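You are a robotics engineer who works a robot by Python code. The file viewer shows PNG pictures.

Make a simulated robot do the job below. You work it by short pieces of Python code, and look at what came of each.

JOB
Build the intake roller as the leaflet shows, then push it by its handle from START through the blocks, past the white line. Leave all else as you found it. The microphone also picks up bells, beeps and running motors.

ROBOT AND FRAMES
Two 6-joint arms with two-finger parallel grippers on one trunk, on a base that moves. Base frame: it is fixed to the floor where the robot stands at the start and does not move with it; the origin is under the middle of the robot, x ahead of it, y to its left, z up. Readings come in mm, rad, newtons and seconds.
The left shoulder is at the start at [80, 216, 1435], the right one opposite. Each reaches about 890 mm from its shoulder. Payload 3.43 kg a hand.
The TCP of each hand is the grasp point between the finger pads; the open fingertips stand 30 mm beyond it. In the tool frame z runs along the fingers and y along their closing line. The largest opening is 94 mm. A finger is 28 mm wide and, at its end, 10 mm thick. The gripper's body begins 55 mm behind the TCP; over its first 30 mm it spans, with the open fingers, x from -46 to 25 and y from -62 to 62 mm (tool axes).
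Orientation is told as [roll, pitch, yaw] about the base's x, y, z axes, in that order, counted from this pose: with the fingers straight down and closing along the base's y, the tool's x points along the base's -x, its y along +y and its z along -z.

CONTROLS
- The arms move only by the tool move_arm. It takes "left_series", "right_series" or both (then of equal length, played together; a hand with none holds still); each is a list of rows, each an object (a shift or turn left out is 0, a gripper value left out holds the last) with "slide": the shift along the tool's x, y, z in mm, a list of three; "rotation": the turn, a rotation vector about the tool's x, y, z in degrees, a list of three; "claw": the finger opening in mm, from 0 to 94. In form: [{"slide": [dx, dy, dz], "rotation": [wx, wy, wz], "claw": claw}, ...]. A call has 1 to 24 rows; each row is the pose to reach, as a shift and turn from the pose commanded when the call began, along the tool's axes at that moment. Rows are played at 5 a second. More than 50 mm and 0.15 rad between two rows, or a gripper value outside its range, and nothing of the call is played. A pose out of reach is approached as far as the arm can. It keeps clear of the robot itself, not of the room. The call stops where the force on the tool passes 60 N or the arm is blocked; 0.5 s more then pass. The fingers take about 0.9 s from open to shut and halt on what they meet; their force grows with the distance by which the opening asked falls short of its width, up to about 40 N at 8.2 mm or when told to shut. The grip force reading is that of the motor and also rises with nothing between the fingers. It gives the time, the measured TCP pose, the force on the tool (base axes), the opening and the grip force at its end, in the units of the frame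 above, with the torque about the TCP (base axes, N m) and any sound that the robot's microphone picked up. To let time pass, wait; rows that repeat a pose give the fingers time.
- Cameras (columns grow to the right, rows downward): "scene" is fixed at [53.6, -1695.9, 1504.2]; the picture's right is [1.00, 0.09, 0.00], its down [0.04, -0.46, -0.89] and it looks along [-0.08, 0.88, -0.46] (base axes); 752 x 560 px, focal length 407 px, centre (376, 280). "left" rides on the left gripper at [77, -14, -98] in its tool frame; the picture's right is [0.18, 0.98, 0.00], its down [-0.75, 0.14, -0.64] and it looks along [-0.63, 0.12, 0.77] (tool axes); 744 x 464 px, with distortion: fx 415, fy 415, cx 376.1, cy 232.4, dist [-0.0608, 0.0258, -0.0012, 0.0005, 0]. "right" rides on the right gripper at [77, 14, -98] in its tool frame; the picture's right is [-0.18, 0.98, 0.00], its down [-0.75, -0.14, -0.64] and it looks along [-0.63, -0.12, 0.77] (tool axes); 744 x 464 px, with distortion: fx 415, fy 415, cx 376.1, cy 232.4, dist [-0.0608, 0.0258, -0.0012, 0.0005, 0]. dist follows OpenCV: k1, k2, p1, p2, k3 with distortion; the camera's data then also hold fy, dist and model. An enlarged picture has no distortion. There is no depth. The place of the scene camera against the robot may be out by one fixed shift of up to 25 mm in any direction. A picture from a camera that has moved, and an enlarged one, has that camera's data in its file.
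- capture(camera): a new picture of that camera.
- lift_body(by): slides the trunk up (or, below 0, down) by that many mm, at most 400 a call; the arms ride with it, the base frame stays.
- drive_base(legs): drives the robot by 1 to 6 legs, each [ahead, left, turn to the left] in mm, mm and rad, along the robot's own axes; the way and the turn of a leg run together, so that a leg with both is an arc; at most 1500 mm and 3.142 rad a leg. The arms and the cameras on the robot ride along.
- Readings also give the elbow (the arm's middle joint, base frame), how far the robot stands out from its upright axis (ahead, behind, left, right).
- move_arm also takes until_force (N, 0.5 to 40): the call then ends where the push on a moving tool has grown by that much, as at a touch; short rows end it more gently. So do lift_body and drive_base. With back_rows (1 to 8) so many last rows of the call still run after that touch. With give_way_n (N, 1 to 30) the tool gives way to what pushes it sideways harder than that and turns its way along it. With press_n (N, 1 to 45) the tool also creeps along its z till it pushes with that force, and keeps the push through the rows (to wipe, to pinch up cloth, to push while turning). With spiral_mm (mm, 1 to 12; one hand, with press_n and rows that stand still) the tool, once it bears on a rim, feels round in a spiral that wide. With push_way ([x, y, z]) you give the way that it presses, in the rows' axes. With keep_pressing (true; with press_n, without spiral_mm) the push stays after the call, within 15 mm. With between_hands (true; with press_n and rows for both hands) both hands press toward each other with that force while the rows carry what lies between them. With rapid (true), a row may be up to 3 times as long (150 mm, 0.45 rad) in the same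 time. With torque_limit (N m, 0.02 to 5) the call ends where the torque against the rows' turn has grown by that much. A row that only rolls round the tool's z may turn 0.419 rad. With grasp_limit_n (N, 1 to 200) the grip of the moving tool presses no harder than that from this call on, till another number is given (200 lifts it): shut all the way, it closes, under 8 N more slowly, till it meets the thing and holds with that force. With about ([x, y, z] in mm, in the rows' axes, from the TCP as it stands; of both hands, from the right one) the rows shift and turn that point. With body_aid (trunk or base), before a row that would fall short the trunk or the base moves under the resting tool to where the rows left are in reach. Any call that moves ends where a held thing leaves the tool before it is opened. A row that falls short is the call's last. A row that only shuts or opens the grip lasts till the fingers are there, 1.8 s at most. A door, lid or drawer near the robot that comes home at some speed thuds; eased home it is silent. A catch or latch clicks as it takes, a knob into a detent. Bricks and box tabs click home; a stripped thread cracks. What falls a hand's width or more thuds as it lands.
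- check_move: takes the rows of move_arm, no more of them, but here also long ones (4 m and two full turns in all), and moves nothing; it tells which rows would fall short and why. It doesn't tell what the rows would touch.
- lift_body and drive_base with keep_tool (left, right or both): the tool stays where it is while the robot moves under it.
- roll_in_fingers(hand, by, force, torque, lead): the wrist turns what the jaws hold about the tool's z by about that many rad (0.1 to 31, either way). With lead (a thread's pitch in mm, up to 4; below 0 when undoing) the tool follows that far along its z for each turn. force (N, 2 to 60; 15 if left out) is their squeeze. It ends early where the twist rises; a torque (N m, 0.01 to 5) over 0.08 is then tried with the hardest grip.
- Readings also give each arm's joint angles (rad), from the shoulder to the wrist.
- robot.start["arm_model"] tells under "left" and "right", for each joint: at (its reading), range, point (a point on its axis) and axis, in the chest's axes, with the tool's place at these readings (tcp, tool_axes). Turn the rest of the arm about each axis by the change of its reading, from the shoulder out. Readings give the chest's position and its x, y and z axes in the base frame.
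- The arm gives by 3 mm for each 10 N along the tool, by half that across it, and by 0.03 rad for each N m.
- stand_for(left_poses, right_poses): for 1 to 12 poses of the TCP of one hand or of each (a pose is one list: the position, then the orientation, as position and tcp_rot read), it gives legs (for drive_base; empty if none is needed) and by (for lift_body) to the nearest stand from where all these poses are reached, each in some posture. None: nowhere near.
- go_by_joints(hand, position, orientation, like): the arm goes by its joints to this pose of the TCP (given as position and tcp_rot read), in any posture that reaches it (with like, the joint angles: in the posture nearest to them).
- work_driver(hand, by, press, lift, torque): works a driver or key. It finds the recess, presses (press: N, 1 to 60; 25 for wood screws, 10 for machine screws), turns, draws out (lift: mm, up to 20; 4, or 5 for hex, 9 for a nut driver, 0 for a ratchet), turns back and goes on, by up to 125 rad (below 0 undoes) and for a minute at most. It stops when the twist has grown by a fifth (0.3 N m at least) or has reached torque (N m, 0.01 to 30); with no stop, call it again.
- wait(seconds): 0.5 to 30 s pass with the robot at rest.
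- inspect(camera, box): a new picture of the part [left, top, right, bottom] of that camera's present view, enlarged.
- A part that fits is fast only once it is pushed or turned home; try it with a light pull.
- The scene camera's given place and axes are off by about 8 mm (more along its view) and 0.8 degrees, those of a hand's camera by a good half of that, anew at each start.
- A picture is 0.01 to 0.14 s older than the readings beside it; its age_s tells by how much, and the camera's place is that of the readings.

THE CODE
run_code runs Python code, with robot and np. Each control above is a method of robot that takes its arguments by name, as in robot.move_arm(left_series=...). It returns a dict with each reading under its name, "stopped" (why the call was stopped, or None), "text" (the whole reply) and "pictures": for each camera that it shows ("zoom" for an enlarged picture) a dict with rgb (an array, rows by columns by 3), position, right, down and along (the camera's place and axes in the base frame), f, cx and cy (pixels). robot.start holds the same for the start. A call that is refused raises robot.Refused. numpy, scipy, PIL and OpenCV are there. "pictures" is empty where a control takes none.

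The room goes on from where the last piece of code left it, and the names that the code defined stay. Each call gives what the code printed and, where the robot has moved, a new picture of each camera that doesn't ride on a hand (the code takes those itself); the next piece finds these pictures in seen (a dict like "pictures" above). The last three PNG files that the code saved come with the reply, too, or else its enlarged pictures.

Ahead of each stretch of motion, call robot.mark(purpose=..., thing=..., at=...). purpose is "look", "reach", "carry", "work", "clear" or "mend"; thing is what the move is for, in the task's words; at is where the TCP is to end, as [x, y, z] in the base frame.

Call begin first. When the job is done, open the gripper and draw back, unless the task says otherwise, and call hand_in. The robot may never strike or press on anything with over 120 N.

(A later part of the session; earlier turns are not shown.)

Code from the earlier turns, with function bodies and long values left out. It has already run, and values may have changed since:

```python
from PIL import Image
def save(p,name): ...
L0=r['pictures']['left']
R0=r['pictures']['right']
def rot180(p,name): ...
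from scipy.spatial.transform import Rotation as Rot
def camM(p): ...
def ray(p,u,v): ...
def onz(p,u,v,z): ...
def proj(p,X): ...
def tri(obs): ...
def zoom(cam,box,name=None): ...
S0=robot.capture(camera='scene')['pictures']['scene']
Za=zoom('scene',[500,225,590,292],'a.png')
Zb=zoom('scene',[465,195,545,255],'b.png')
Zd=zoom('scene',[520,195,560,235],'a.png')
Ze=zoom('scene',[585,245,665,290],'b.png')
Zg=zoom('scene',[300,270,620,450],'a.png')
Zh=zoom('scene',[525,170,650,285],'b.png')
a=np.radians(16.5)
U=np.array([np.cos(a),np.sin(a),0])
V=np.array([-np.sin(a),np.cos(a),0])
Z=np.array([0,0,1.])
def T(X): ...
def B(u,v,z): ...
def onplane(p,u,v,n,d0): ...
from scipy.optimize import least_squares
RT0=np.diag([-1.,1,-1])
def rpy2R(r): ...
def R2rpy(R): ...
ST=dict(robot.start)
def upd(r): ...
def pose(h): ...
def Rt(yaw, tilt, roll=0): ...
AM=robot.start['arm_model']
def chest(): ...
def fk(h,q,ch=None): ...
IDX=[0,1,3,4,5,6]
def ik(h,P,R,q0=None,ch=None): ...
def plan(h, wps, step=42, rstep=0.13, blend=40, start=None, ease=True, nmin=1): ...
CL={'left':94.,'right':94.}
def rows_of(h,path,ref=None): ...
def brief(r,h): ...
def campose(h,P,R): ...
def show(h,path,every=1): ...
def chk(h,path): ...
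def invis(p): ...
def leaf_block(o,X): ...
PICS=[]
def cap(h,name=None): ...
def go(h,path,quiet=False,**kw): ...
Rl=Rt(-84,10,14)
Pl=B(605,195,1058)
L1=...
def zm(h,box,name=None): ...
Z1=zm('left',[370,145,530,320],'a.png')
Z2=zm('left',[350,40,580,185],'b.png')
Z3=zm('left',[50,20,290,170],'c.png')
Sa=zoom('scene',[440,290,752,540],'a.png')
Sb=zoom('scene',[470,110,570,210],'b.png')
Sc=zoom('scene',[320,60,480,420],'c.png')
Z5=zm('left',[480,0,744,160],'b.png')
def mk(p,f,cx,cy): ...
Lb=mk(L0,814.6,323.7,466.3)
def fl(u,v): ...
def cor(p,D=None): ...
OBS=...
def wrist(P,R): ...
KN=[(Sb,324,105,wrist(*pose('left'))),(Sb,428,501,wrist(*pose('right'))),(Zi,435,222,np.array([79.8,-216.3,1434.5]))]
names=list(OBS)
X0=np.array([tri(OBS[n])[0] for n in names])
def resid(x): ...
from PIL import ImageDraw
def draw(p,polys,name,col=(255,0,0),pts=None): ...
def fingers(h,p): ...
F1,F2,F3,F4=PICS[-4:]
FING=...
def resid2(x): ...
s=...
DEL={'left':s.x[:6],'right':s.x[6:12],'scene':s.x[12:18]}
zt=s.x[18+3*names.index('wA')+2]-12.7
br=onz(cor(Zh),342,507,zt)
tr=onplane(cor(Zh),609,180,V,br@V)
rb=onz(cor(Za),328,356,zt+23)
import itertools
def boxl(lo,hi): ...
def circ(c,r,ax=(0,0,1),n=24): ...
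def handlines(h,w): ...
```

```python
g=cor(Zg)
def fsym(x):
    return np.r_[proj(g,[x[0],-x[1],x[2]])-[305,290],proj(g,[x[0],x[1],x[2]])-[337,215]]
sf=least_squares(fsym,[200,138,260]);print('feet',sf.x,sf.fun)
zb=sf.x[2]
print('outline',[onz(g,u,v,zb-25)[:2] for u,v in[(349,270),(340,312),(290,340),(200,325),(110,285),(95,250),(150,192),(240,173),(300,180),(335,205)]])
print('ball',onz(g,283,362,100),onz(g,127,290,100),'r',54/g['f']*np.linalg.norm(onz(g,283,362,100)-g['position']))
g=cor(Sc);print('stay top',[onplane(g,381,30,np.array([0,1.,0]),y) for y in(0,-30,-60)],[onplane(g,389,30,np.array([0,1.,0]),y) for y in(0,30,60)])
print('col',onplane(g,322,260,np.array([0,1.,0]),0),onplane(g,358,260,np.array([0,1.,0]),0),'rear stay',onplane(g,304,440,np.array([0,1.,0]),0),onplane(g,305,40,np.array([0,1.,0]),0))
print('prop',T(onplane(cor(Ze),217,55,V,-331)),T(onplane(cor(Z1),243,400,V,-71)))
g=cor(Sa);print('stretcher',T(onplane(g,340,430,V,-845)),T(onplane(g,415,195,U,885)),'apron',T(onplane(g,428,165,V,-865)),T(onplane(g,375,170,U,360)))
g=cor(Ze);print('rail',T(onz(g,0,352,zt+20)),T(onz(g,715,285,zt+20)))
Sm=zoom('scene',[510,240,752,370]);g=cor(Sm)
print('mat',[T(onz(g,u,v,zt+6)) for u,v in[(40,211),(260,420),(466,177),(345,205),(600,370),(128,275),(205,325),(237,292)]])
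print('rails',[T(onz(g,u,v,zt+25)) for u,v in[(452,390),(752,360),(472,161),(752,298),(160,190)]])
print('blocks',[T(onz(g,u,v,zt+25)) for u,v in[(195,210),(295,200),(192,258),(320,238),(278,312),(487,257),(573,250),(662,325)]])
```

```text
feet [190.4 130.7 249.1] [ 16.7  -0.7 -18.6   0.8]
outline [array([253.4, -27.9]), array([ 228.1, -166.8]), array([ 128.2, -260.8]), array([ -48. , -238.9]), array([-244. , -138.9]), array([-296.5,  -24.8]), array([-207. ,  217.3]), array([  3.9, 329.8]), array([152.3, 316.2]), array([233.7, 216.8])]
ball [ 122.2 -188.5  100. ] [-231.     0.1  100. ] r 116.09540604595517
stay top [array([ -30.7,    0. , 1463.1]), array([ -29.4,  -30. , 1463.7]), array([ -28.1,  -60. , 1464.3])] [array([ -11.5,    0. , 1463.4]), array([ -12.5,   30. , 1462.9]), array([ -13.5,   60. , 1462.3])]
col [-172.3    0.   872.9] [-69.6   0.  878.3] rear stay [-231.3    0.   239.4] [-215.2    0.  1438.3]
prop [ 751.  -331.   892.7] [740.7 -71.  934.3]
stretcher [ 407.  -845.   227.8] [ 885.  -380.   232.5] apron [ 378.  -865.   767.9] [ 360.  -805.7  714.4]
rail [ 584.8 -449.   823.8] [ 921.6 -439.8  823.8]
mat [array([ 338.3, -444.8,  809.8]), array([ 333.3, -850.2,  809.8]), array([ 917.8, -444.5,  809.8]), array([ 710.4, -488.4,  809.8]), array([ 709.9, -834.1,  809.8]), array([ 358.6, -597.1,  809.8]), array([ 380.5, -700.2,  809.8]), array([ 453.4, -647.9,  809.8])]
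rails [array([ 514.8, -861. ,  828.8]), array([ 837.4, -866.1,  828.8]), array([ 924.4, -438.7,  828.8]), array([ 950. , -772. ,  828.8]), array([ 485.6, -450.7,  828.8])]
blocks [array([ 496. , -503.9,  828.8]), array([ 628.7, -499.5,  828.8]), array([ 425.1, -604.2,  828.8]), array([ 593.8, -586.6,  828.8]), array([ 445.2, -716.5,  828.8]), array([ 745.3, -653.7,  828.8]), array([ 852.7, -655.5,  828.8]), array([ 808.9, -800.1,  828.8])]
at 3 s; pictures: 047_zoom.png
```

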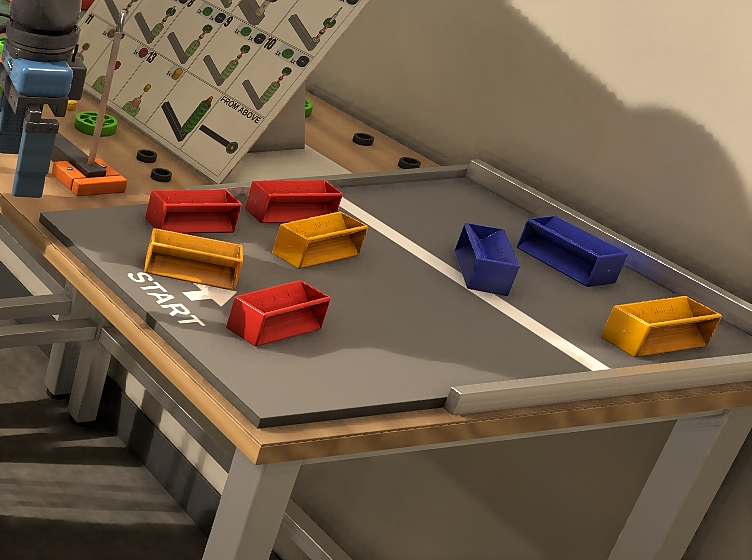

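```python
ZT=803.
# --- analytic arm model in the bench frame (T) ---
MT=np.array([U,V,Z])
def RtT(yaw,tilt,roll=0): return MT@Rt(yaw,tilt,roll)
def rz(t): c,s=np.cos(t),np.sin(t);return np.array([[c,-s,0],[s,c,0],[0,0,1.]])
def ry(t): c,s=np.cos(t),np.sin(t);return np.array([[c,0,s],[0,1,0],[-s,0,c]])
l1=np.hypot(148.5,332.7);o1=np.arctan2(148.5,332.7)-0.31765;l2=np.hypot(303.5,100.5);o2=np.arctan2(303.5,-100.5)-(0.31765+1.68878)
def aik(h,P,R,st,flip=False):
    # st: (u,v,heading rad in T, chest z)
    s=1 if h=='left' else -1
    S=np.array([st[0],st[1],st[3]])+rz(st[2])@np.array([79.7,s*215.7,0]);W=P-205*R[:,2];d=W-S
    az=np.arctan2(d[1],d[0]);yaw=(az-st[2]+np.pi)%(2*np.pi)-np.pi;r=np.hypot(d[0],d[1]);D=np.hypot(r,d[2])
    c=(D*D-l1*l1-l2*l2)/(2*l1*l2);viol=max(0,D-(l1+l2-2));g=np.arccos(np.clip(c,-1,1))
    a1=np.arctan2(r,-d[2])-np.arctan2(l2*np.sin(g),l1+l2*np.cos(g));q1=a1-o1;q3=a1+g-o2-q1
    e=np.array([np.cos(az),np.sin(az),0]);E=S+l1*(e*np.sin(a1)-Z*np.cos(a1))
    Rf=rz(az)@ry(-(q1+q3));M=Rf.T@R@RT0  # Rz(r4) Ry(-q5) Rz(r6)
    q5=-np.arccos(np.clip(M[2,2],-1,1));r4=np.arctan2(M[1,2],M[0,2]);r6=np.arctan2(M[2,1],-M[2,0])
    if flip: q5=-q5;r4=(r4+2*np.pi)%(2*np.pi)-np.pi;r6=(r6+2*np.pi)%(2*np.pi)-np.pi
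    q=np.array([s*yaw,q1,0,q3,s*r4,q5,s*r6])
    lo=np.array([-1.8675,-1.15,-1,.035,-2.86,-2.007,-3.0]);hi=np.array([1.8675,2.16,1,2.565,2.86,2.007,3.0])
    mar=np.minimum(q-lo,hi-q).min()
    fd=-Rf[:,2];ud=e*np.sin(q1)-Z*np.cos(q1)
    return q,mar,viol,S,E,W,fd,ud
def stand():
    cp,cR=chest();t=T(cp);return np.array([t[0],t[1],np.arctan2(cR[1,0],cR[0,0])-a,cp[2]])
for h in('left','right'):
    P,R=pose(h);o=aik(h,T(P),MT@R,stand());print(np.array2string(o[0],precision=3),ST[h+'_joint angles'],o[4],T(ST[h+'_elbow']))
def sd_poly(p,poly):
    poly=np.array(poly,float);d=np.full(len(p),1e9);ins=np.ones(len(p),bool)
    for i in range(len(poly)):
        A=poly[i];e=poly[(i+1)%len(poly)]-A;w=p-A;t=np.clip(w@e/(e@e),0,1)
        d=np.minimum(d,np.linalg.norm(w-np.outer(t,e),axis=1));ins&=(e[0]*w[:,1]-e[1]*w[:,0])>=0
    return np.where(ins,-d,d)
def sd_ext(X,poly,v0,v1):
    d=sd_poly(X[:,[0,2]],poly);e=np.maximum(v0-X[:,1],X[:,1]-v1)
    return np.hypot(np.maximum(d,0),np.maximum(e,0))+np.minimum(np.maximum(d,e),0)
def sd_box(X,lo,hi):
    q=np.maximum(np.array(lo)-X,X-np.array(hi));return np.linalg.norm(np.maximum(q,0),axis=1)+np.minimum(q.max(1),0)
ROD=np.array([444.,-367.5]);RODTOP=1024.;RODR=4.
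ENV={'wall':lambda X:935-X[:,0],
 'leaf':lambda X:sd_ext(X,[(598,803),(604,803),(759,1062),(754,1065)],-403,16),
 'prop':lambda X:sd_ext(X,[(604,803),(778,803),(722,1003)],-331,-71),
 'rail':lambda X:sd_box(X,(480,-455,803),(925,-432,830)),
 'rod':lambda X:np.hypot(np.linalg.norm(X[:,:2]-ROD,axis=1),np.maximum(X[:,2]-RODTOP,0))-RODR,
 'nb':lambda X:sd_box(X,(500,215,803),(935,1200,960)),
 'blocks':lambda X:sd_box(X,(390,-850,803),(900,-470,850)),
 'table':lambda X:sd_box(X,(316,-876,715),(925,1500,ZT))}
def boxpts(lo,hi,n):
    g=np.array(list(itertools.product(*[np.linspace(l,h_,k) for l,h_,k in zip(lo,hi,n)])));return g
def handpts(h,w):
    s=-1 if h=='left' else 1
    pts=[boxpts((-24,-55,-103),(24,55,-55),(3,7,3)),boxpts((-46,-18,-105),(-25,18,-58),(2,3,3)),boxpts((-14,-w/2-15,-55),(14,w/2+15,-5),(2,2,3))]
    rad=[np.zeros(len(p)) for p in pts]
    ex=np.array([(0,0,-112,38),(0,0,-135,38),(0,0,-165,32),(0,0,-205,39),(86,s*15,-107,19),(55,s*10,-118,9)],float)
    return np.vstack(pts+[ex[:,:3]]),np.r_[np.concatenate(rad),ex[:,3]]
HP={}
def clearance(h,P,R,st,w=40,flip=False,det=False,skip=()):
    q,mar,viol,S,E,W,fd,ud=aik(h,P,R,st,flip)
    k=(h,round(w))
    if k not in HP: HP[k]=handpts(h,w)
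    hp,hr=HP[k]
    t=np.linspace(40,290,11);t2=np.linspace(0,320,6)
    X=np.vstack([P+hp@R.T,W-np.outer(t,fd),E,S+np.outer(t2,ud)]);rr=np.r_[hr,np.linspace(34,42,11),48,np.full(6,55)]
    ds={n:(f(X)-rr).min() for n,f in ENV.items() if n not in skip}
    ft=P+np.array([(x,y,30) for x in(-14,14) for y in(-w/2-10,w/2+10)])@R.T
    ds['fwall']=(935-ft[:,0]).min()+5
    if det: return q,mar,viol,ds
    return min(min(ds.values()),mar*200+10,30-viol*10 if viol>0 else 1e9)
def basecl(st):
    R=rz(st[2])[:2,:2];c=np.array(st[:2])
    balls=c+np.array([(115,200),(115,-200),(-231,0),(140,0),(140,100),(140,-100),(-50,110),(-50,-110)])@R.T
    X=np.c_[balls,np.full(len(balls),100)]
    d=min((sd_box(X,(355,100,0),(935,290,300))-115).min(),(sd_box(X,(355,-870,0),(935,-820,300))-115).min())
    f=(800-250)/(st[3]+26-250);f0=(715-250)/(st[3]+26-250)
    cab=np.array([np.array(p)*(1-x)+np.array(q)*x for x in(f,f0) for p,q in[((240,140),(-20,30)),((240,-140),(-20,-30)),((160,165),(-20,30)),((160,-165),(-20,-30)),((-231,0),(-215,60)),((-231,0),(-215,-60))]])@R.T+c
    return min(d,316-cab[:,0].max()-5,316-(c+R@np.array([-120,0]))[0]-55)
print(basecl(stand()))
def graspP(G,R,tilt):
    # G: part centre on the table (u,v); lowest finger edge 1 mm over the bench
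    t=np.radians(tilt);xg=np.sign(tilt)*min(11,abs(tilt)*0.6)
    low=30*np.cos(t)+14*abs(np.sin(t));zg=(low-4-xg*np.sin(t))/np.cos(t)
    return np.array([G[0],G[1],ZT+5])-R@np.array([xg,0,zg])
PARTS=dict(b1=(885,79,40),spB=(829,-2,40),nut=(853,-80,42),b2=(884,-135,40),wF=(851,-208,66),spR1=(875,-317,40),spR2=(881,-393,40))
from scipy.optimize import differential_evolution
import time
def search(h,n,tl=(-45,45),seed=0,it=25):
    G=PARTS[n]
    def f(x):
        st=(x[0],x[1],np.radians(x[2]),x[3]);R=RtT(x[4],x[5]);b=basecl(st)
        if b<0: return 200-b
        return -min(clearance(h,graspP(G,R,x[5]),R,st,G[2]),b)
    s=differential_evolution(f,[(0,260),(-600,300),(-90,90),(1000,1505),(-130,130),tl],seed=seed,maxiter=it,popsize=12,polish=False,tol=1e-3)
    x=s.x;st=(x[0],x[1],np.radians(x[2]),x[3]);R=RtT(x[4],x[5]);q,mar,viol,ds=clearance(h,graspP(G,R,x[5]),R,st,G[2],det=True)
    print(h,n,round(-s.fun,1),x,np.array2string(q[IDX],precision=2),{k:round(v) for k,v in ds.items() if v<40},round(basecl(st)))
t0=time.time();search('left','wF',it=60);print(time.time()-t0);search('right','wF',it=60)
```

```text
[ 0.39   0.287  0.     1.919  0.188 -1.953 -1.494] [0.389, 0.284, 0.0, 1.918, 0.187, -1.95, -1.496] [ 274.7  197.5 1097.1] [ 275.2  195.9 1097.3]
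[ 0.704  0.121  0.     1.808  0.001 -1.933 -0.704] [0.707, 0.12, 0.0, 1.806, 0.0, -1.927, -0.707] [  58.9 -297.7 1079. ] [  60.1 -295.7 1083.7]
73.25575579862323
left wF 3.8 [ 120.4 -189.8  -71.4 1480.4  113.2   12.7] [ 1.15  0.76  0.22 -0.22 -1.1   2.19] {'wall': 9, 'leaf': 4, 'prop': 34, 'table': 35} 51
3.728444814682007
right wF 11.1 [ 163.4 -376.1   78.6 1491.6   28.4   -9.6] [ 1.08  0.71  0.29 -0.04 -1.16 -0.18] {'wall': 16, 'leaf': 11, 'prop': 28, 'table': 36} 16
at 3 s; pictures: none, as the robot has not moved
```

```python
for n in['wF','spR1','spR2']:
    for sd in(0,1): search('right',n,tl=(-62,-30),it=50,seed=sd)
for n in['wF','b2','nut']:
    for sd in(0,1): search('left',n,tl=(-62,-30),it=50,seed=sd)
for n in['b2','nut','spB','b1']:
    search('left',n,tl=(-20,45),it=50,seed=0)
for n in['spR1','spR2']:
    search('right',n,tl=(-20,45),it=50,seed=0)
```

```text
right wF 24.4 [ 143.5 -574.7   36.1 1157.7  -87.4  -47.8] [ 0.07  0.86  0.89  0.73 -1.33  2.07] {'wall': 24, 'leaf': 25, 'prop': 32, 'blocks': 27, 'table': 24} 28
right wF 24.4 [ 145.4 -599.1   40.7 1169.7  -87.9  -48. ] [ 0.13  0.83  0.91  0.72 -1.3   2.08] {'wall': 25, 'leaf': 27, 'prop': 32, 'blocks': 29, 'table': 24} 25
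right spR1 28.3 [ 124.9 -588.7   38.3 1234.1 -124.7  -38.9] [ 0.14  0.6   1.22  0.29 -1.2   2.69] {'wall': 29, 'leaf': 29, 'prop': 33, 'blocks': 34, 'table': 28, 'fwall': 28} 32
right spR1 28.1 [ 111.  -576.7   36.2 1264.5 -124.1  -39.1] [ 0.13  0.64  1.05  0.33 -1.08  2.6 ] {'wall': 28, 'leaf': 28, 'prop': 33, 'table': 28, 'fwall': 28} 39
right spR2 8.6 [ 112.7 -345.9   23.4 1216.4 -114.7  -30.1] [ 0.37  0.66  1.22  0.46 -1.62  2.13] {'wall': 9, 'rail': 9, 'blocks': 15, 'table': 31, 'fwall': 22} 55
right spR2 8.6 [ 110.7 -337.4   42.  1259.8 -114.8  -30. ] [ 0.82  0.51  1.35  0.49 -1.65  2.01] {'wall': 9, 'leaf': 37, 'rail': 9, 'rod': 30, 'blocks': 15, 'table': 31, 'fwall': 22} 48
left wF -4.9 [ 145.5 -384.8  -62.3 1451.   -67.2  -32.3] [ 1.17  0.77  0.22 -0.57 -1.24 -0.99] {'wall': 1, 'leaf': -5, 'prop': 38, 'table': 31} 13
left wF 22.1 [ 137.6 -598.5  -76.8 1235.7  -86.7  -52.8] [ 1.79  0.59  1.11 -0.86 -1.34 -1.92] {'wall': 23, 'leaf': 23, 'prop': 32, 'blocks': 29, 'table': 22} 24
left b2 20.1 [   5.5  292.   -83.8 1224.8  113.8  -56.9] [ 1.13  0.88  0.57  0.92 -0.88  1.92] {'wall': 21, 'leaf': 20, 'prop': 30, 'nb': 37, 'table': 20, 'fwall': 22} 23
left b2 20.2 [  16.   291.5  -88.9 1185.2  113.4  -56.7] [ 1.25  0.79  0.86  0.82 -1.05  2.08] {'wall': 20, 'leaf': 21, 'prop': 31, 'nb': 28, 'table': 20, 'fwall': 22} 22
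left nut 28.3 [   0.    51.6  -29.6 1041.7   97.8  -38.7] [ 0.3   1.25  0.53  0.63 -1.53  1.98] {'wall': 31, 'leaf': 29, 'nb': 30, 'table': 28} 41
left nut 28.3 [   5.    61.6  -31.  1045.1  102.1  -38.7] [ 0.31  1.14  0.75  0.6  -1.57  2.12] {'wall': 33, 'leaf': 29, 'prop': 39, 'nb': 28, 'table': 28} 33
left b2 -1.0 [ 111.6 -234.7  -48.4 1427.8  -18.    -1.7] [ 0.87  0.87  0.22 -0.01 -1.11 -0.33] {'wall': -1, 'leaf': 4, 'table': 36, 'fwall': 35} 34
left nut 28.5 [  43.2   12.4  -15.9 1022.3  -84.    38.1] [ 0.06  1.29  0.52  0.63 -1.57 -1.17] {'wall': 30, 'leaf': 29, 'nb': 30, 'table': 29} 32
left spB 33.8 [  25.3    6.7  -20.8 1030.8  -89.3   20.5] [ 0.19  1.22  0.74  0.37 -1.87 -1.26] {'leaf': 35, 'nb': 35, 'table': 34} 36
left b1 31.6 [  18.6  -53.1   -8.6 1161.5   -0.2   29.1] [ 0.04  1.07  0.6  -0.05 -1.17  0.11] {'leaf': 35, 'table': 32, 'fwall': 32} 78
right spR1 25.2 [ 132.9 -587.    38.2 1224.5   56.    35.5] [ 0.13  0.62  1.24  0.26 -1.29 -0.44] {'wall': 25, 'leaf': 25, 'prop': 36, 'rail': 26, 'blocks': 30, 'table': 30, 'fwall': 28} 29
right spR2 11.1 [ 165.3 -512.9   23.2 1148.6   -9.5    6.4] [-0.09  0.88  1.1  -0.07 -1.89  0.64] {'wall': 12, 'leaf': 19, 'prop': 36, 'rail': 11, 'blocks': 32, 'table': 36, 'fwall': 36} 12
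at 3 s; pictures: none, as the robot has not moved
```

```python
print('tube',T(onz(cor(Zb),268,452,822)),T(onz(cor(Zb),130,335,822)),'wB',T(onz(cor(Lb),*fl(182,241),816)))
g=cor(Zd);print('redbox',T(onz(g,386,312,803)),T(onz(g,322,322,803)));rbx=onz(g,386,312,803);print(T(onplane(g,396,228,V,rbx@V)))
g=cor(Sb);print('sample',T(onz(g,145,460,803)));
PARTS.update(gear=(478,52,56),wB=(488,-85,66),wC=(575,81,66),wD=(711,82,66),wE=(810,97,66),wA=(542,-219,66),spL=(391,114,40),spf1=(554,-321,40),spf2=(543,-372,40),cap=(543,-151,35))
def bestgrasp(h,n,st,tilts,yaws=range(-130,131,10),skip=()):
    G=PARTS[n];o=[]
    for t in tilts:
        for y in yaws:
            R=RtT(y,t);o.append((clearance(h,graspP(G,R,t),R,st,G[2],skip=skip),y,t))
    return max(o)
def rodok(h,st,t,zs=(832,1045)):
    ys=[]
    for y in range(-180,181,10):
        R=RtT(y,t)
        if all(clearance(h,graspP(ROD,R,t)+np.array([0,0,z-ZT]),R,st,40,skip=('rod',))>15 for z in zs): ys.append(y)
    return ys
for st in[(0,0,-16.5,1434),(0,0,-16.5,1220),(60,-60,-16.5,1380),(60,-60,-16.5,1300),(30,20,-35,1340),(20,50,-45,1300)]:
    st=(st[0],st[1],np.radians(st[2]),st[3]);print(np.round(st,2),'base',round(basecl(st)),'rod',rodok('left',st,42))
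    print('   ',{n:tuple(round(x) for x in bestgrasp('left',n,st,[42])) for n in['b1','gear','spL','spB','wB','wC','wD','wE','nut']}, 'b2',bestgrasp('left','b2',st,[-62,-57,-52,-47],range(90,130,3)))
search('right','b2',tl=(-62,-30),it=50)
```

```text
tube [381.8 -99.6 822. ] [380.2  58.2 822. ] wB [493.8 -82.9 816. ]
redbox [819.7 252.7 803. ] [788.7 245.2 803. ]
[816.5 252.7 836.4]
sample [690.3 774.2 803. ]
[   0.     0.    -0.3 1434. ] base 73 rod [-100, -90, -80, -70, -60, -50, -40, -30, -20]
    {'b1': (-686, -10, 42), 'gear': (27, 120, 42), 'spL': (27, 90, 42), 'spB': (-382, -20, 42), 'wB': (27, 70, 42), 'wC': (27, 30, 42), 'wD': (27, -30, 42), 'wE': (-83, -10, 42), 'nut': (-749, -20, 42)} b2 (np.float64(-1284.7488677855085), 129, -52)
[   0.     0.    -0.3 1220. ] base 73 rod [-120, -110, -100, -90, -80, -70, -60, -50, -40, -30, -20, -10, 0]
    {'b1': (27, 0, 42), 'gear': (27, 40, 42), 'spL': (27, 30, 42), 'spB': (27, -40, 42), 'wB': (27, 30, 42), 'wC': (27, 30, 42), 'wD': (19, -30, 42), 'wE': (27, 10, 42), 'nut': (-8, -50, 42)} b2 (np.float64(-206.7050496547074), 129, -62)
[  60.   -60.    -0.3 1380. ] base 13 rod [-140, -130, -120, -110, -100, -90, -80, -70, -60, -50, -40, -30, -20, -10, 0, 10]
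    {'b1': (27, 0, 42), 'gear': (27, 70, 42), 'spL': (27, 70, 42), 'spB': (27, -40, 42), 'wB': (27, 60, 42), 'wC': (27, 30, 42), 'wD': (27, -30, 42), 'wE': (27, 10, 42), 'nut': (-21, -40, 42)} b2 (np.float64(-378.69366756292607), 129, -52)
[  60.   -60.    -0.3 1300. ] base 13 rod [-120, -110, -100, -90, -80, -70, -60, -50, -40, -30, -20, -10]
    {'b1': (27, 0, 42), 'gear': (27, 50, 42), 'spL': (27, 50, 42), 'spB': (27, -40, 42), 'wB': (27, 40, 42), 'wC': (27, 30, 42), 'wD': (27, -30, 42), 'wE': (27, 10, 42), 'nut': (12, -70, 42)} b2 (np.float64(-18.489627880754384), 129, -62)
[  30.    20.    -0.6 1340. ] base 1 rod [-130, -120, -110, -100, -90, -80, -70, -60, -50, -40, -30, -20, -10, 0]
    {'b1': (27, 0, 42), 'gear': (27, 50, 42), 'spL': (27, 50, 42), 'spB': (27, -40, 42), 'wB': (27, 40, 42), 'wC': (27, 30, 42), 'wD': (27, -30, 42), 'wE': (27, 10, 42), 'nut': (8, -60, 42)} b2 (np.float64(-33.00504280091231), 129, -52)
[  20.    50.    -0.8 1300. ] base -3 rod [-120, -110, -100, -90, -80, -70, -60, -50, -40, -30, -20, -10]
    {'b1': (27, 0, 42), 'gear': (27, 50, 42), 'spL': (27, 40, 42), 'spB': (27, -40, 42), 'wB': (27, 30, 42), 'wC': (27, 30, 42), 'wD': (26, -30, 42), 'wE': (27, 10, 42), 'nut': (26, -80, 42)} b2 (np.float64(5.205746502052762), 117, -62)
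right b2 -25.6 [ 124.4  -93.2   18.1 1415.9 -124.1  -42.7] [ 0.29  0.79  0.22  0.93 -0.76  1.57] {'wall': 22, 'leaf': -26, 'prop': -6, 'table': 27, 'fwall': 20} 25
at 3 s; pictures: none, as the robot has not moved
```

```python
ENV['nb']=lambda X:np.minimum(sd_box(X,(400,215,803),(935,1200,865)),sd_box(X,(600,650,803),(935,1200,990)))
def search2(h,n,hd,tl,yw,seed=0,it=40,ub=(-60,260),vb=(-600,400)):
    G=PARTS[n]
    def f(x):
        st=(x[0],x[1],np.radians(hd),x[2]);R=RtT(x[3],x[4]);b=basecl(st)
        if b<0: return 200-b
        return -min(clearance(h,graspP(G,R,x[4]),R,st,G[2]),b-10)
    s=differential_evolution(f,[ub,vb,(1000,1505),yw,tl],seed=seed,maxiter=it,popsize=12,polish=False,tol=1e-3)
    x=s.x;st=(x[0],x[1],np.radians(hd),x[2]);R=RtT(x[3],x[4]);q,mar,viol,ds=clearance(h,graspP(G,R,x[4]),R,st,G[2],det=True)
    print(h,n,hd,round(-s.fun,1),x,np.array2string(q[IDX],precision=2),{k:round(v) for k,v in ds.items() if v<40},round(basecl(st)))
PARTS['b2']=(884,-135,36)
for hd in(-16.5,-30,-45,-60,-75): search2('left','b2',hd,(-63,-40),(95,135),vb=(-100,400))
for hd in(-45,-75): search2('left','b2',hd,(30,48),(-90,-50),vb=(-100,400))
```

```text
left b2 -16.5 21.1 [  41.4   87.4 1046.1  115.   -54.9] [-0.08  1.21  0.48  0.73 -1.02  2.2 ] {'wall': 21, 'leaf': 21, 'prop': 31, 'nb': 29, 'table': 21, 'fwall': 24} 32
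left b2 -30 21.1 [   8.5  124.6 1061.1  115.1  -54.9] [ 0.15  1.15  0.55  0.72 -1.03  2.22] {'wall': 21, 'leaf': 22, 'prop': 30, 'nb': 26, 'table': 21, 'fwall': 24} 32
left b2 -45 21.2 [ -28.3  193.7 1031.7  115.5  -54.7] [ 0.39  1.26  0.4   0.71 -0.99  2.22] {'wall': 22, 'leaf': 22, 'prop': 30, 'nb': 27, 'table': 21, 'fwall': 24} 46
left b2 -60 21.7 [ -24.1  278.1 1070.3  116.3  -53.6] [ 0.6   1.17  0.49  0.65 -0.95  2.29] {'wall': 22, 'leaf': 22, 'prop': 29, 'nb': 29, 'table': 22, 'fwall': 23} 33
left b2 -75 21.9 [ -20.1  359.8 1055.9  117.   -53.4] [ 0.82  1.2   0.47  0.61 -0.94  2.35] {'wall': 23, 'leaf': 23, 'prop': 28, 'nb': 22, 'table': 22, 'fwall': 23} 37
left b2 -45 15.2 [  -8.3  195.4 1004.9  -66.9   48. ] [ 0.37  1.29  0.49  0.58 -1.17 -0.81] {'wall': 15, 'leaf': 15, 'prop': 38, 'nb': 16, 'table': 20, 'fwall': 23} 26
left b2 -75 16.5 [ -18.5  347.2 1013.9  -65.4   48. ] [ 0.83  1.32  0.4   0.55 -1.07 -0.77] {'wall': 17, 'leaf': 17, 'prop': 35, 'nb': 21, 'table': 20, 'fwall': 23} 36
at 3 s; pictures: none, as the robot has not moved
```

```python
stA=(38,87,np.radians(-16.5),1310)
print('base',basecl(stA),'rod',rodok('left',stA,42),'rod20',rodok('left',stA,20,(950,1045)))
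print({n:tuple(round(x) for x in bestgrasp('left',n,stA,[42])) for n in['b1','gear','spL','spB','wB','wC','wD','wE','wA']})
for y in(-30,-20,-10,0):
    R=RtT(y,42);o=clearance('left',graspP(PARTS['b1'],R,42),R,stA,det=True);print(y,np.array2string(o[0],precision=2),o[2],{k:round(v) for k,v in o[3].items() if v<60})
for t in(0,5,10):
    R=RtT(-90,t);o=clearance('left',np.array([381,-65,843.]),R,stA,det=True);print('tube',t,np.array2string(o[0],precision=2),o[1],{k:round(v) for k,v in o[3].items() if v<60})
print('right rod',rodok('right',stA,42),{n:tuple(round(x) for x in bestgrasp('right',n,stA,[42])) for n in['spf1','spf2','wA','cap']})
def obs_pose(h,yaw,tilt,dist,zc,tgt=ROD):
    R=RtT(yaw,tilt);s=-1 if h=='left' else 1
    c=np.r_[tgt-dist*np.array([np.cos(np.radians(yaw)),np.sin(np.radians(yaw))]),zc]
    return c-R@np.array([77,s*14,-98.]),R
for y in(0,10,20,30):
  for t,zc in((45,1085),(55,1060),(65,1030)):
    P,R=obs_pose('right',y,t,255,zc);o=clearance('right',P,R,stA,94,det=True);o2=clearance('right',P,R,stA[:3]+(1046,),94,det=True)
    cp=cor(campose('right',B(*P),MT.T@R))
    print(y,t,P,np.array2string(o[0][IDX],precision=2),round(o[1],2),round(o2[1],2),proj(cp,[B(*ROD,z) for z in(1060,1024,990,900)]).ravel())
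```

```text
base 34.93266154937328 rod [-120, -110, -100, -90, -80, -70, -60, -50, -40, -30, -20] rod20 [-130, -120, -110, -100, -90, -80, -70, -60, -50, -40, -30, -20, -10, 0]
{'b1': (27, 0, 42), 'gear': (27, 40, 42), 'spL': (27, 30, 42), 'spB': (27, -40, 42), 'wB': (27, 50, 42), 'wC': (27, 30, 42), 'wD': (27, -30, 42), 'wE': (27, 10, 42), 'wA': (27, 20, 42)}
-30 [ 0.09  0.82  0.    0.54  0.34 -0.68 -0.51] 0 {'wall': 35, 'nb': 50, 'table': 27, 'fwall': 22}
-20 [ 0.04  0.78  0.    0.62  0.11 -0.67 -0.17] 0 {'wall': 41, 'nb': 58, 'table': 27, 'fwall': 26}
-10 [ 0.    0.78  0.    0.61 -0.12 -0.67  0.18] 0 {'wall': 47, 'leaf': 52, 'table': 27, 'fwall': 30}
0 [-0.04  0.83  0.    0.53 -0.35 -0.68  0.53] 0 {'wall': 53, 'leaf': 27, 'table': 27, 'fwall': 35}
tube 0 [-0.73  0.14  0.    1.84  0.   -1.98 -0.55] 0.029621492153310447 {'table': 45}
tube 5 [-0.71  0.1   0.    1.89  0.05 -1.91 -0.55] 0.09531274051626948 {'table': 44}
tube 10 [-0.68  0.06  0.    1.93  0.1  -1.84 -0.56] 0.1662599885988092 {'table': 42}
right rod [-60, -50, -40, -30, -20, -10, 0] {'spf1': (27, -30, 42), 'spf2': (27, -70, 42), 'wA': (27, 30, 42), 'cap': (27, 90, 42)}
0 45 [ 312.7 -381.5 1070.2] [ 0.84  0.12  2.52  0.81 -2.06 -0.51] -0.06 -0.44 [421.4 235.7 413.4 178.3 405.9 125.7 387.1  -5. ]
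Traceback (most recent call last):
  File "code26", line 15, in <module>
    P,R=obs_pose('right',y,t,255,zc);o=clearance('right',P,R,stA,94,det=True);o2=clearance('right',P,R,stA[:3]+(1046,),94,det=True)
                                       ~~~~~~~~~^^^^^^^^^^^^^^^^^^^^^^^^^^^^^
  File "code22", line 58, in clearance
    q,mar,viol,S,E,W,fd,ud=aik(h,P,R,st,flip)
                           ~~~^^^^^^^^^^^^^^^
  File "code22", line 14, in aik
    a1=np.arctan2(r,-d[2])-np.arctan2(l2*np.sin(g),l1+l2*np.cos(g));q1=a1-o1;q3=a1+g-o2-q1
                                                                                ~~~~^~~
ValueError: setting an array element with a sequence. The requested array has an inhomogeneous shape after 1 dimensions. The detected shape was (4,) + inhomogeneous part.
at 3 s; pictures: none, as the robot has not moved
```

```python
o2=np.arctan2(303.5,-100.5)-(0.31765+1.68878)
import types
def freeze(f):
    g_=dict(f.__globals__);return types.FunctionType(f.__code__,g_,f.__name__,f.__defaults__)
aik=freeze(aik);Rt=freeze(Rt);T=freeze(T);B=freeze(B);stand_a=a
for y in(-10,0,10,20):
  for t,zc in((45,1030),(55,1030),(65,1000),(65,1030),(75,990)):
    P,R=obs_pose('right',y,t,250,zc);oa=clearance('right',P,R,stA,94,det=True);ob=clearance('right',P,R,stA[:3]+(1046,),94,det=True)
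    cp=cor(campose('right',B(*P),MT.T@R))
    print(y,t,zc,P,np.array2string(oa[0][IDX],precision=2),round(oa[1],2),round(ob[1],2),proj(cp,[B(*ROD,z) for z in(1060,1024,990,900)]).ravel())
```

```text
-10 45 1030 [ 317.2 -359.4 1015.2] [ 0.72 -0.13  2.55  0.57 -1.79 -0.52] 0.01 -0.55 [433.9 327.2 425.6 266.6 417.8 210.6 397.8  69.8]
-10 55 1030 [ 317.9 -359.5 1036.9] [ 0.8  -0.19  2.58  0.71 -1.65 -0.57] -0.01 -0.38 [423.8 253.6 415.3 194.1 407.1 136.8 384.4 -17.9]
-10 65 1000 [ 314.9 -358.9 1028.4] [ 0.88 -0.31  2.53  0.87 -1.43 -0.74] 0.04 -0.18 [420.5 229.1 412.  171.1 403.4 112.5 377.5 -60.3]
-10 65 1030 [ 314.9 -358.9 1058.4] [ 0.88 -0.25  2.59  0.86 -1.51 -0.64] -0.03 -0.2 [ 413.5  181.   404.4  119.6  395.2   57.8  367.8 -124.7]
-10 75 990 [ 308.2 -357.8 1039. ] [ 0.96 -0.38  2.49  1.08 -1.31 -0.9 ] 0.07 -0.23 [ 412.4  171.8  403.4  112.7  394.    50.4  362.9 -153.4]
0 45 1030 [ 317.7 -381.5 1015.2] [ 0.82 -0.02  2.44  0.73 -1.9  -0.68] 0.11 -0.43 [433.9 327.2 425.6 266.6 417.8 210.6 397.8  69.8]
0 55 1030 [ 318.4 -381.5 1036.9] [ 0.9  -0.06  2.46  0.89 -1.78 -0.7 ] 0.11 -0.25 [423.8 253.6 415.3 194.1 407.1 136.8 384.4 -17.9]
0 65 1000 [ 315.4 -381.5 1028.4] [ 0.97 -0.16  2.4   1.04 -1.62 -0.84] 0.16 -0.04 [420.5 229.1 412.  171.1 403.4 112.5 377.5 -60.3]
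0 65 1030 [ 315.4 -381.5 1058.4] [ 0.97 -0.1   2.46  1.05 -1.68 -0.74] 0.11 -0.06 [ 413.5  181.   404.4  119.6  395.2   57.8  367.8 -124.7]
0 75 990 [ 308.6 -381.5 1039. ] [ 1.05 -0.21  2.37  1.22 -1.53 -0.95] 0.2 -0.06 [ 412.4  171.8  403.4  112.7  394.    50.4  362.9 -153.4]
10 45 1030 [ 322.1 -403.2 1015.2] [ 0.87  0.09  2.3   0.85 -1.99 -0.81] 0.02 -0.37 [433.9 327.2 425.6 266.6 417.8 210.6 397.8  69.8]
10 55 1030 [ 322.8 -403.1 1036.9] [ 0.94  0.07  2.31  1.02 -1.89 -0.8 ] 0.11 -0.19 [423.8 253.6 415.3 194.1 407.1 136.8 384.4 -17.9]
10 65 1000 [ 319.7 -403.6 1028.4] [ 1.01 -0.01  2.25  1.16 -1.76 -0.92] 0.25 0.0 [420.5 229.1 412.  171.1 403.4 112.5 377.5 -60.3]
10 65 1030 [ 319.7 -403.6 1058.4] [ 1.01  0.04  2.3   1.18 -1.8  -0.82] 0.21 -0.01 [ 413.5  181.   404.4  119.6  395.2   57.8  367.8 -124.7]
10 75 990 [ 313.1 -404.8 1039. ] [ 1.07 -0.05  2.21  1.33 -1.68 -0.99] 0.32 0.13 [ 412.4  171.8  403.4  112.7  394.    50.4  362.9 -153.4]
20 45 1030 [ 330.1 -423.8 1015.2] [ 0.88  0.2   2.15  0.93 -2.06 -0.93] -0.06 -0.34 [433.9 327.2 425.6 266.6 417.8 210.6 397.8  69.8]
20 55 1030 [ 330.8 -423.6 1036.9] [ 0.94  0.19  2.15  1.11 -1.99 -0.91] 0.02 -0.17 [423.8 253.6 415.3 194.1 407.1 136.8 384.4 -17.9]
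20 65 1000 [ 327.9 -424.7 1028.4] [ 1.    0.13  2.08  1.25 -1.88 -1.  ] 0.13 -0.0 [420.5 229.1 412.  171.1 403.4 112.5 377.5 -60.3]
20 65 1030 [ 327.9 -424.7 1058.4] [ 1.    0.17  2.13  1.28 -1.91 -0.9 ] 0.1 -0.0 [ 413.5  181.   404.4  119.6  395.2   57.8  367.8 -124.7]
20 75 990 [ 321.5 -427.  1039. ] [ 1.05  0.1   2.03  1.41 -1.81 -1.04] 0.2 0.16 [ 412.4  171.8  403.4  112.7  394.    50.4  362.9 -153.4]
at 3 s; pictures: none, as the robot has not moved
```

```python
def PT(h):
    P,R=pose(h);return T(P),MT@R
def W_(P,R,c=None): return (B(*P),MT.T@R,c)
def vet(h,path,st=None,skip=(),verbose=True):
    st=stand() if st is None else st;worst={};mm=9;vv=0
    for i,(P,R,c) in enumerate(path):
        q,mar,viol,ds=clearance(h,T(P),MT@R,st,10*np.ceil(c/10),det=True,skip=skip)
        if mar<mm: mm=mar;qm=(i,np.array2string(q[IDX],precision=2))
        vv=max(vv,viol)
        for k,v in ds.items():
            if v<worst.get(k,(1e9,))[0]: worst[k]=(round(v),i)
    if verbose: print(h,len(path),'rows; joint margin',round(mm,2),qm,'reach viol',round(vv),{k:v for k,v in worst.items() if v[0]<45})
    return min(v[0] for v in worst.values()),mm,vv
Pobs,Robs=obs_pose('right',10,65,250,995)
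d=np.array([38,87,1310-1434.3])-np.array([*stand()[:2],0])
path=plan('right',[W_(np.array([262,-530,1030]),RtT(-4,35)),W_(Pobs-d,Robs)])
vet('right',path)
if 'every row' in chk('right',path):
    robot.mark(purpose='look',thing='rod of the handle',at=B(*(Pobs-d)).tolist())
    go('right',path);R1=cap('right')
    db=B(d[0],d[1],0)
    robot.mark(purpose='reach',thing='first brown bushing',at=(pose('left')[0]+db+[0,0,d[2]]).tolist())
    r=upd(robot.drive_base(legs=[[float(db[0]),float(db[1]),0]]));brief(r,'left');L2=cap('left');R2=cap('right')
    r=upd(robot.lift_body(by=float(d[2])));brief(r,'left');brief(r,'right');print(stand(),r['robot x, y, heading'])
    L3=cap('left','a.png');R3=cap('right','b.png')
```

```text
right 11 rows; joint margin 0.09 (0, '[ 0.72  0.1   1.86  0.05 -1.92 -0.72]') reach viol 0 {}
every row is in reach
t 5.4 stop None | T [ 279.  -490.5 1148.2] rpy [ -1.  -64.9  27.4] F [0.1, -0.2, 0.1] w 94.0 gf 0.1
  > right joints allow a turn about the tool's z of: [3.84, -1.92]
   off [-2.5  0.8  0.5] [-0.4 -0.1  0.1]
t 7.2 stop None | T [ 642.8  285.  1056.1] rpy [ 14.1  -9.6 -69.8] F [0.1, 0.0, -0.1] w 94.0 gf 0.0
t 9.2 stop None | T [642.2 281.9 932.9] rpy [ 14.2  -9.5 -69.8] F [0.5, -0.5, -0.3] w 94.0 gf 0.1
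t 9.2 stop None | T [ 316.4 -403.9 1022.9] rpy [ -0.4 -65.   26.6] F [1.0, 0.2, 0.4] w 94.0 gf 0.1
[  37.9   86.9   -0.3 1310.2] [14.7, 96.2, 0.004]
at 9 s; pictures: scene, a.png, b.png
```

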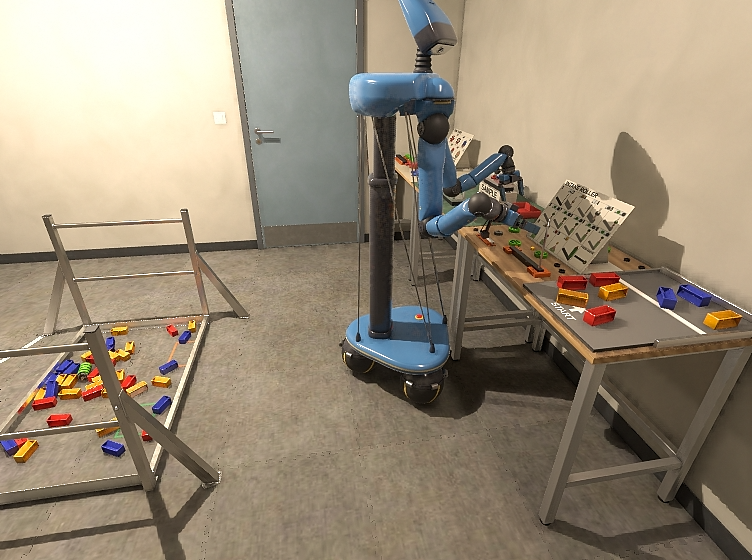

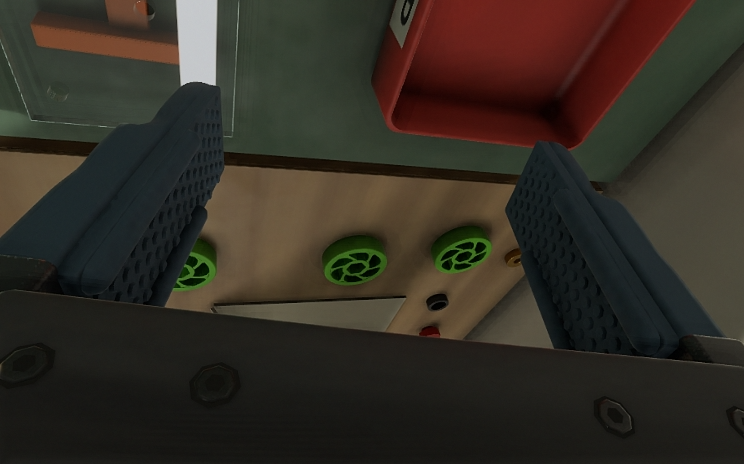

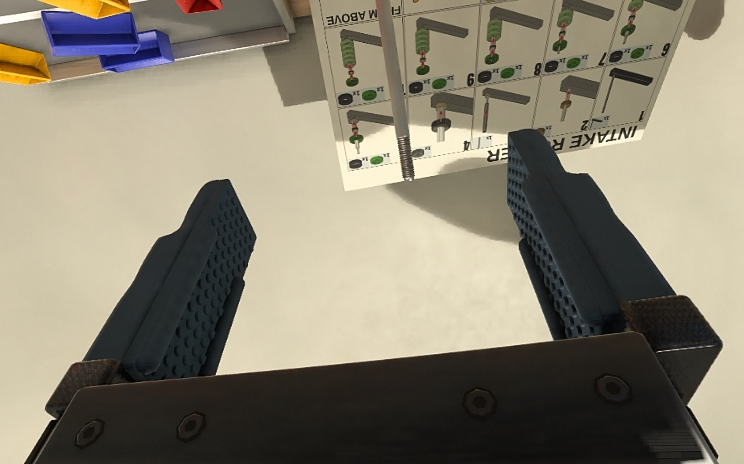

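```python
for h in('left','right'):
    P,R=pose(h);p_,r_,_=fk(h,ST[h+'_joint angles']);print(h,P-p_,np.degrees(Rot.from_matrix(R@r_.T).as_rotvec()),ST[h+'_joint angles'])
print(ST['chest position'],ST['chest axes'])
for p in(L0,L1,L2,L3,R0,R1,R2,R3):
    print(p['hand'],p['R'].T@(p['position']-p['P']),np.array2string(p['R'].T@p['along'],precision=4))
Zr=zm('right',[345,120,470,200],'a.png')
Zl=zm('right',[310,0,700,200]);rot180(Zl,'b.png')
Zs=zoom('scene',[465,200,575,285],'c.png')
```

```text
left [ 0.4  0.2 -0.9] [ 0. -0.  0.] [0.387, 0.284, 0.0, 1.916, 0.182, -1.95, -1.494]
right [ 0.7  0.7 -0.2] [-0.  -0.  -0.1] [1.016, -0.023, 0.0, 2.243, 1.164, -1.759, -0.942]
[11.7, 94.1, 1310.2] [[1.0, -0.0017, 0.0], [0.0017, 1.0, 0.0001], [0.0, -0.0001, 1.0]]
left [ 76.  -14.5 -96.7] [-0.6303  0.1191  0.7672]
left [ 78.3 -13.7 -96.1] [-0.631   0.1164  0.767 ]
left [ 76.4 -13.3 -97.5] [-0.6309  0.1177  0.7669]
left [ 77.  -13.  -98.7] [-0.6309  0.1179  0.7669]
right [ 79.2  13.1 -98.1] [-0.6325 -0.1206  0.7651]
right [ 75.4  13.5 -98. ] [-0.6308 -0.1179  0.7669]
right [ 77.4  15.7 -98.7] [-0.6294 -0.1178  0.7681]
right [ 75.6  14.6 -98.6] [-0.6313 -0.1159  0.7668]
at 9 s; pictures: a.png, b.png, c.png
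```

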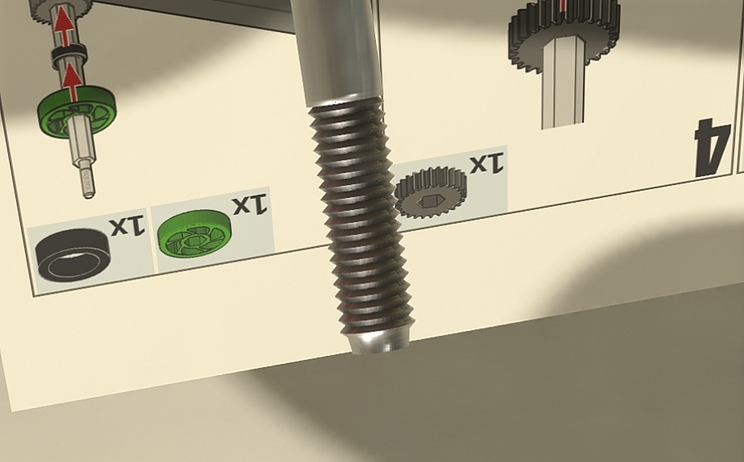

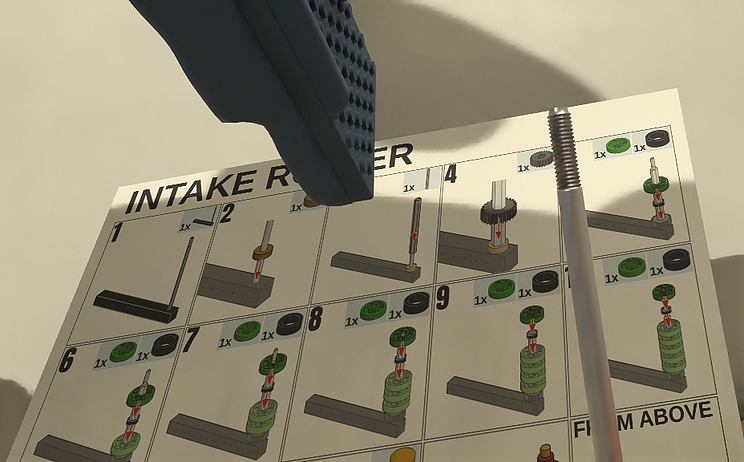

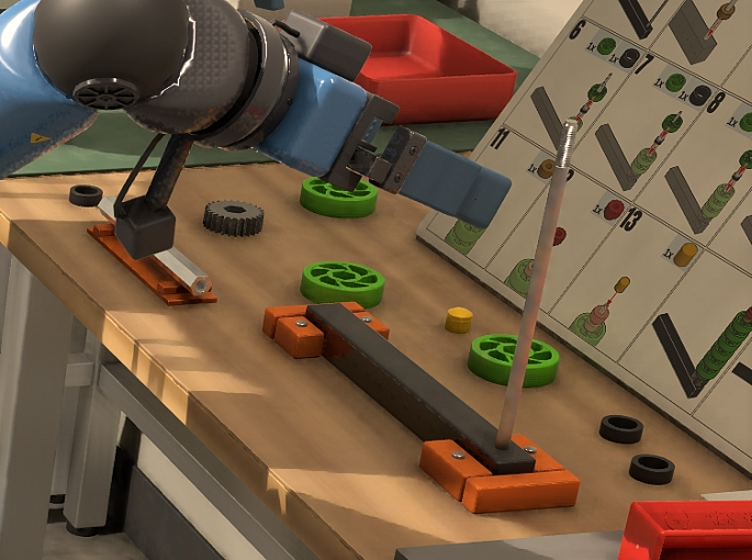

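```python
for A_,B_ in((L1,L2),(L2,L3),(R1,R2),(R2,R3)):
    print(B_['position']-A_['position'],B_['P']-A_['P'],np.round(np.degrees(Rot.from_matrix(camM(B_).T@camM(A_)).as_rotvec()),2).tolist(),np.round(np.degrees(Rot.from_matrix(B_['R']@A_['R'].T).as_rotvec()),2).tolist())
print([ (p['position']).tolist() for p in (L3,R3,Zr,Zl)])
for h,ps in(('left',(L0,L1,L2,L3)),('right',(R0,R1,R2,R3))):
    print(h,np.mean([p['R'].T@(p['position']-p['P']) for p in ps],0),np.round(np.mean([camM(p)@p['R'] for p in ps],0),4).tolist())
print(np.round(camM(L0)@np.array(AM['left']['tool_axes']).T,4).tolist(),np.array(AM['left']['tool_axes'])@(L0['position']-np.array(AM['left']['tcp'])-np.array(robot.start['chest position'])))
print(np.round(camM(R0)@np.array(AM['right']['tool_axes']).T,4).tolist(),np.array(AM['right']['tool_axes'])@(R0['position']-np.array(AM['right']['tcp'])-np.array(robot.start['chest position'])))
```

```text
[13.2 95.4 -1.7] [12.3 96.9 -3.8] [0.06, 0.15, 0.02] [0.05, 0.2, -0.03]
[   0.    -2.6 -122. ] [   0.3   -3.1 -123.2] [0.15, -0.05, -0.01] [0.13, -0.01, 0.01]
[ 9.5 97.2 -1.6] [12.  95.4 -0.1] [0.19, 0.15, -0.17] [0.16, 0.02, -0.2]
[   0.5   -2.  -123.8] [  -0.7   -1.7 -125.2] [0.11, -0.16, -0.04] [0.11, -0.01, -0.14]
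[[469.7, 525.6, 1011.4], [302.9, -338.0, 995.9], [302.9, -338.0, 995.9], [302.9, -338.0, 995.9]]
left [ 76.9 -13.6 -97.2] [[0.1835, 0.983, 0.0001], [-0.7539, 0.1408, -0.6417], [-0.6308, 0.1177, 0.767]]
right [ 76.9  14.2 -98.3] [[-0.1839, 0.9829, -0.0], [-0.7536, -0.1411, -0.642], [-0.631, -0.118, 0.7667]]
[[0.1844, 0.9828, -0.0001], [-0.7543, 0.1415, -0.6411], [-0.6301, 0.1184, 0.7675]] [ 75.4 -14.1 -96.9]
[[-0.1844, 0.9828, -0.0002], [-0.7536, -0.1415, -0.6419], [-0.6308, -0.1181, 0.7668]] [ 78.7  13.8 -98.9]
at 9 s; pictures: none, as the robot has not moved
```

```python
def nomHE(h):
    s_=-1 if h=='left' else 1
    c=np.array([77,s_*14.,-98]);al=np.array([-0.6309,-s_*0.1181,0.7668]);al/=np.linalg.norm(al)
    rt=np.array([-s_*0.184,0.9829,0]);rt-=al*(rt@al);rt/=np.linalg.norm(rt)
    return c,np.array([rt,np.cross(al,rt),al])
def orth(M): return Rot.from_matrix(M).as_matrix()
c0p=np.array(robot.start['chest position']);c0R=orth(np.array(robot.start['chest axes']).T)
CMD={};TRUE0={}
for h,(Pg,Rg) in(('left',(Pl,Rl)),('right',(B(*(Pobs-d)),MT.T@Robs))):
    Pr,Rr=np.array(robot.start[h+'_position']),rpy2R(robot.start[h+'_tcp_rot'])
    Pt,Rt_=c0p+c0R@np.array(AM[h]['tcp']),c0R@orth(np.array(AM[h]['tool_axes']).T)
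    TRUE0[h]=(Pt,Rt_)
    CMD[h]=(Pt+Rt_@Rr.T@(Pg-Pr),Rt_@Rr.T@Rg)
    p=L1 if h=='left' else R1
    c,M=nomHE(h)
    print(h,'cmd-read',CMD[h][0]-p['P'],np.round(np.degrees(Rot.from_matrix(CMD[h][1]@p['R'].T).as_rotvec()),2).tolist(),'cam',CMD[h][0]+CMD[h][1]@c-p['position'])
    cp,cR=chest();cR=orth(cR)
    CMD[h]=(cp+cR@c0R.T@(CMD[h][0]-c0p),cR@c0R.T@CMD[h][1])
    p=L3 if h=='left' else R3
    print(h,'cmd-read',CMD[h][0]-p['P'],np.round(np.degrees(Rot.from_matrix(CMD[h][1]@p['R'].T).as_rotvec()),2).tolist(),'cam',CMD[h][0]+CMD[h][1]@c-p['position'],'fk',CMD[h][0]-fk(h,ST[h+'_joint angles'])[0])
```

```text
left cmd-read [ 0.9 -0.4 -1.8] [0.07, 0.06, -0.17] cam [ 0.8 -1.5  0.3]
left cmd-read [ 0.6 -0.2  1.2] [-0.1, -0.13, -0.24] cam [ 0.  -0.2  0. ] fk [1.  0.  0.3]
right cmd-read [ 1.8 -0.4 -1.4] [0.23, -0.0, -0.06] cam [ 0.9 -0.1 -3. ]
right cmd-read [ 1.5  0.1 -0.1] [-0.04, -0.02, 0.18] cam [ 1.8 -0.9 -1.6] fk [ 2.2  0.8 -0.4]
at 9 s; pictures: none, as the robot has not moved
```

```python
def rd(h): return np.array(ST[h+'_position'],float), rpy2R(ST[h+'_tcp_rot'])
def meas(h,p=None):
    P,R=rd(h);p_,r_,_=fk(h,ST[h+'_joint angles']);Ps=[P,p_];Rs=[R,orth(r_)]
    if p is not None:
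        c,M=nomHE(h);Rp=orth(camM(p).T@M);Rs.append(Rp);Ps.append(np.array(p['position'])-Rp@c)
    return np.mean(Ps,0),Rot.from_matrix(np.array(Rs)).mean().as_matrix()
def pose(h): return CMD[h][0].copy(),CMD[h][1].copy()
def setcam(p,P,R):
    c,M=nomHE(p['hand']);p['P'],p['R']=P,R;p['position']=P+R@c;p['right'],p['down'],p['along']=M@R.T
def fuse(h,p,wc=0.45):
    p['hand']=h;p['raw']=(np.array(p['position']),camM(p));Pm,Rm=meas(h,p);Pc,Rc=CMD[h];p['cmd']=(Pc.copy(),Rc.copy());p['meas']=(Pm,Rm)
    if np.linalg.norm(Pm-Pc)>4: wc=0
    setcam(p,wc*Pc+(1-wc)*Pm,Rot.from_matrix(np.array([Rc,Rm])).mean([wc+1e-9,1-wc]).as_matrix())
    p['w']=ST[h+'_gripper_width'];p['id']=len(PICS);PICS.append(p)
def cap(h,name=None):
    p=robot.capture(camera=h)['pictures'][h]
    if h!='scene': fuse(h,p)
    if name: save(p,name)
    return p
def zm(h,box,name=None):
    p=zoom(h,box,name)
    if h!='scene': fuse(h,p)
    return p
def zat(h,X,half,name=None):
    # enlarged picture round a base-frame point; half = half width in mm
    if h=='scene': q=cor(S0);Wd,Ht=752,560
    else:
        q=dict(L0 if h=='left' else R0);setcam(q,*CMD[h]);q=cor(q);Wd,Ht=744,464
    u,v=proj(q,X);dist=(np.array(X)-q['position'])@q['along'];hw=max(half*q['f']/dist,30);hh=hw*Ht/Wd
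    u=np.clip(u,hw,Wd-hw);v=np.clip(v,hh,Ht-hh)
    return zm(h,[round(u-hw),round(v-hh),round(u+hw),round(v+hh)],name)
CH=[chest()[0],orth(chest()[1])]
def follow(keep=()):
    cp,cR=chest();cR=orth(cR)
    for h in CMD:
        if h not in keep: CMD[h]=(cp+cR@CH[1].T@(CMD[h][0]-CH[0]),cR@CH[1].T@CMD[h][1])
    CH[0],CH[1]=cp,cR
def brief(r,h):
    Pm,Rm=meas(h)
    print(h,'t',r.get('time'),'stop',r.get('stopped'),'| meas',T(Pm),'meas-cmd',T(Pm-CMD[h][0]),np.round(np.degrees(Rot.from_matrix(Rm@CMD[h][1].T).as_rotvec()),1),'F',T(r[h+'_wrist_force']),'w',r[h+'_gripper_width'],'gf',r[h+'_gripper_force'])
    for l in r['text'].split('\n'):
        if not any(l.startswith(k) for k in('time','left_','right_','trunk','robot x','stands','chest','left joints','right joints')): print('  >',l)
def go(h,path,quiet=False,**kw):
    r=None
    for i in range(0,len(path),24):
        seg=path[i:i+24]
        r=upd(robot.move_arm(**{h+'_series':rows_of(h,seg)},**kw));CL[h]=seg[-1][2]
        CMD[h]=(np.array(seg[-1][0]),orth(seg[-1][1]))
        if np.linalg.norm(chest()[0]-CH[0])>1: print('chest moved',chest()[0]-CH[0])
        follow(keep=('left','right'))
        if r['stopped'] or 'press_n' in kw or 'give_way_n' in kw:
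            Pm,Rm=meas(h);CMD[h]=(Pm,Rm if Rot.from_matrix(Rm@CMD[h][1].T).magnitude()>0.012 else CMD[h][1])
        if r['stopped']: break
    if not quiet: brief(r,h)
    return r
def mark(purpose,thing,P): robot.mark(purpose=purpose,thing=thing,at=[round(float(x),1) for x in P])
Rg=RtT(-12,42);Pg=graspP(PARTS['b1'],Rg,42);Ppre=Pg+np.array([-22,5,32])
path=plan('left',[W_(np.array([745,190,935]),RtT(-45,27,5),70),W_(Ppre,Rg,44)])
vet('left',path)
if 'every row' in chk('left',path):
    mark('reach','first brown bushing',B(*Ppre));go('left',path)
    L4=cap('left','a.png');Zb1=zat('left',B(885,79,808),45,'b.png')
```

```text
left 12 rows; joint margin 0.08 (0, '[ 0.37  0.3   1.89  0.2  -1.93 -1.42]') reach viol 0 {}
every row is in reach
left t 13.4 stop None | meas [852.9  87.7 867.3] meas-cmd [-0.2  1.6 -0.4] [0.1 0.  0.3] F [-0.   1.3 -0.2] w 43.5 gf 0.2
at 13 s; pictures: scene, a.png, b.png
```

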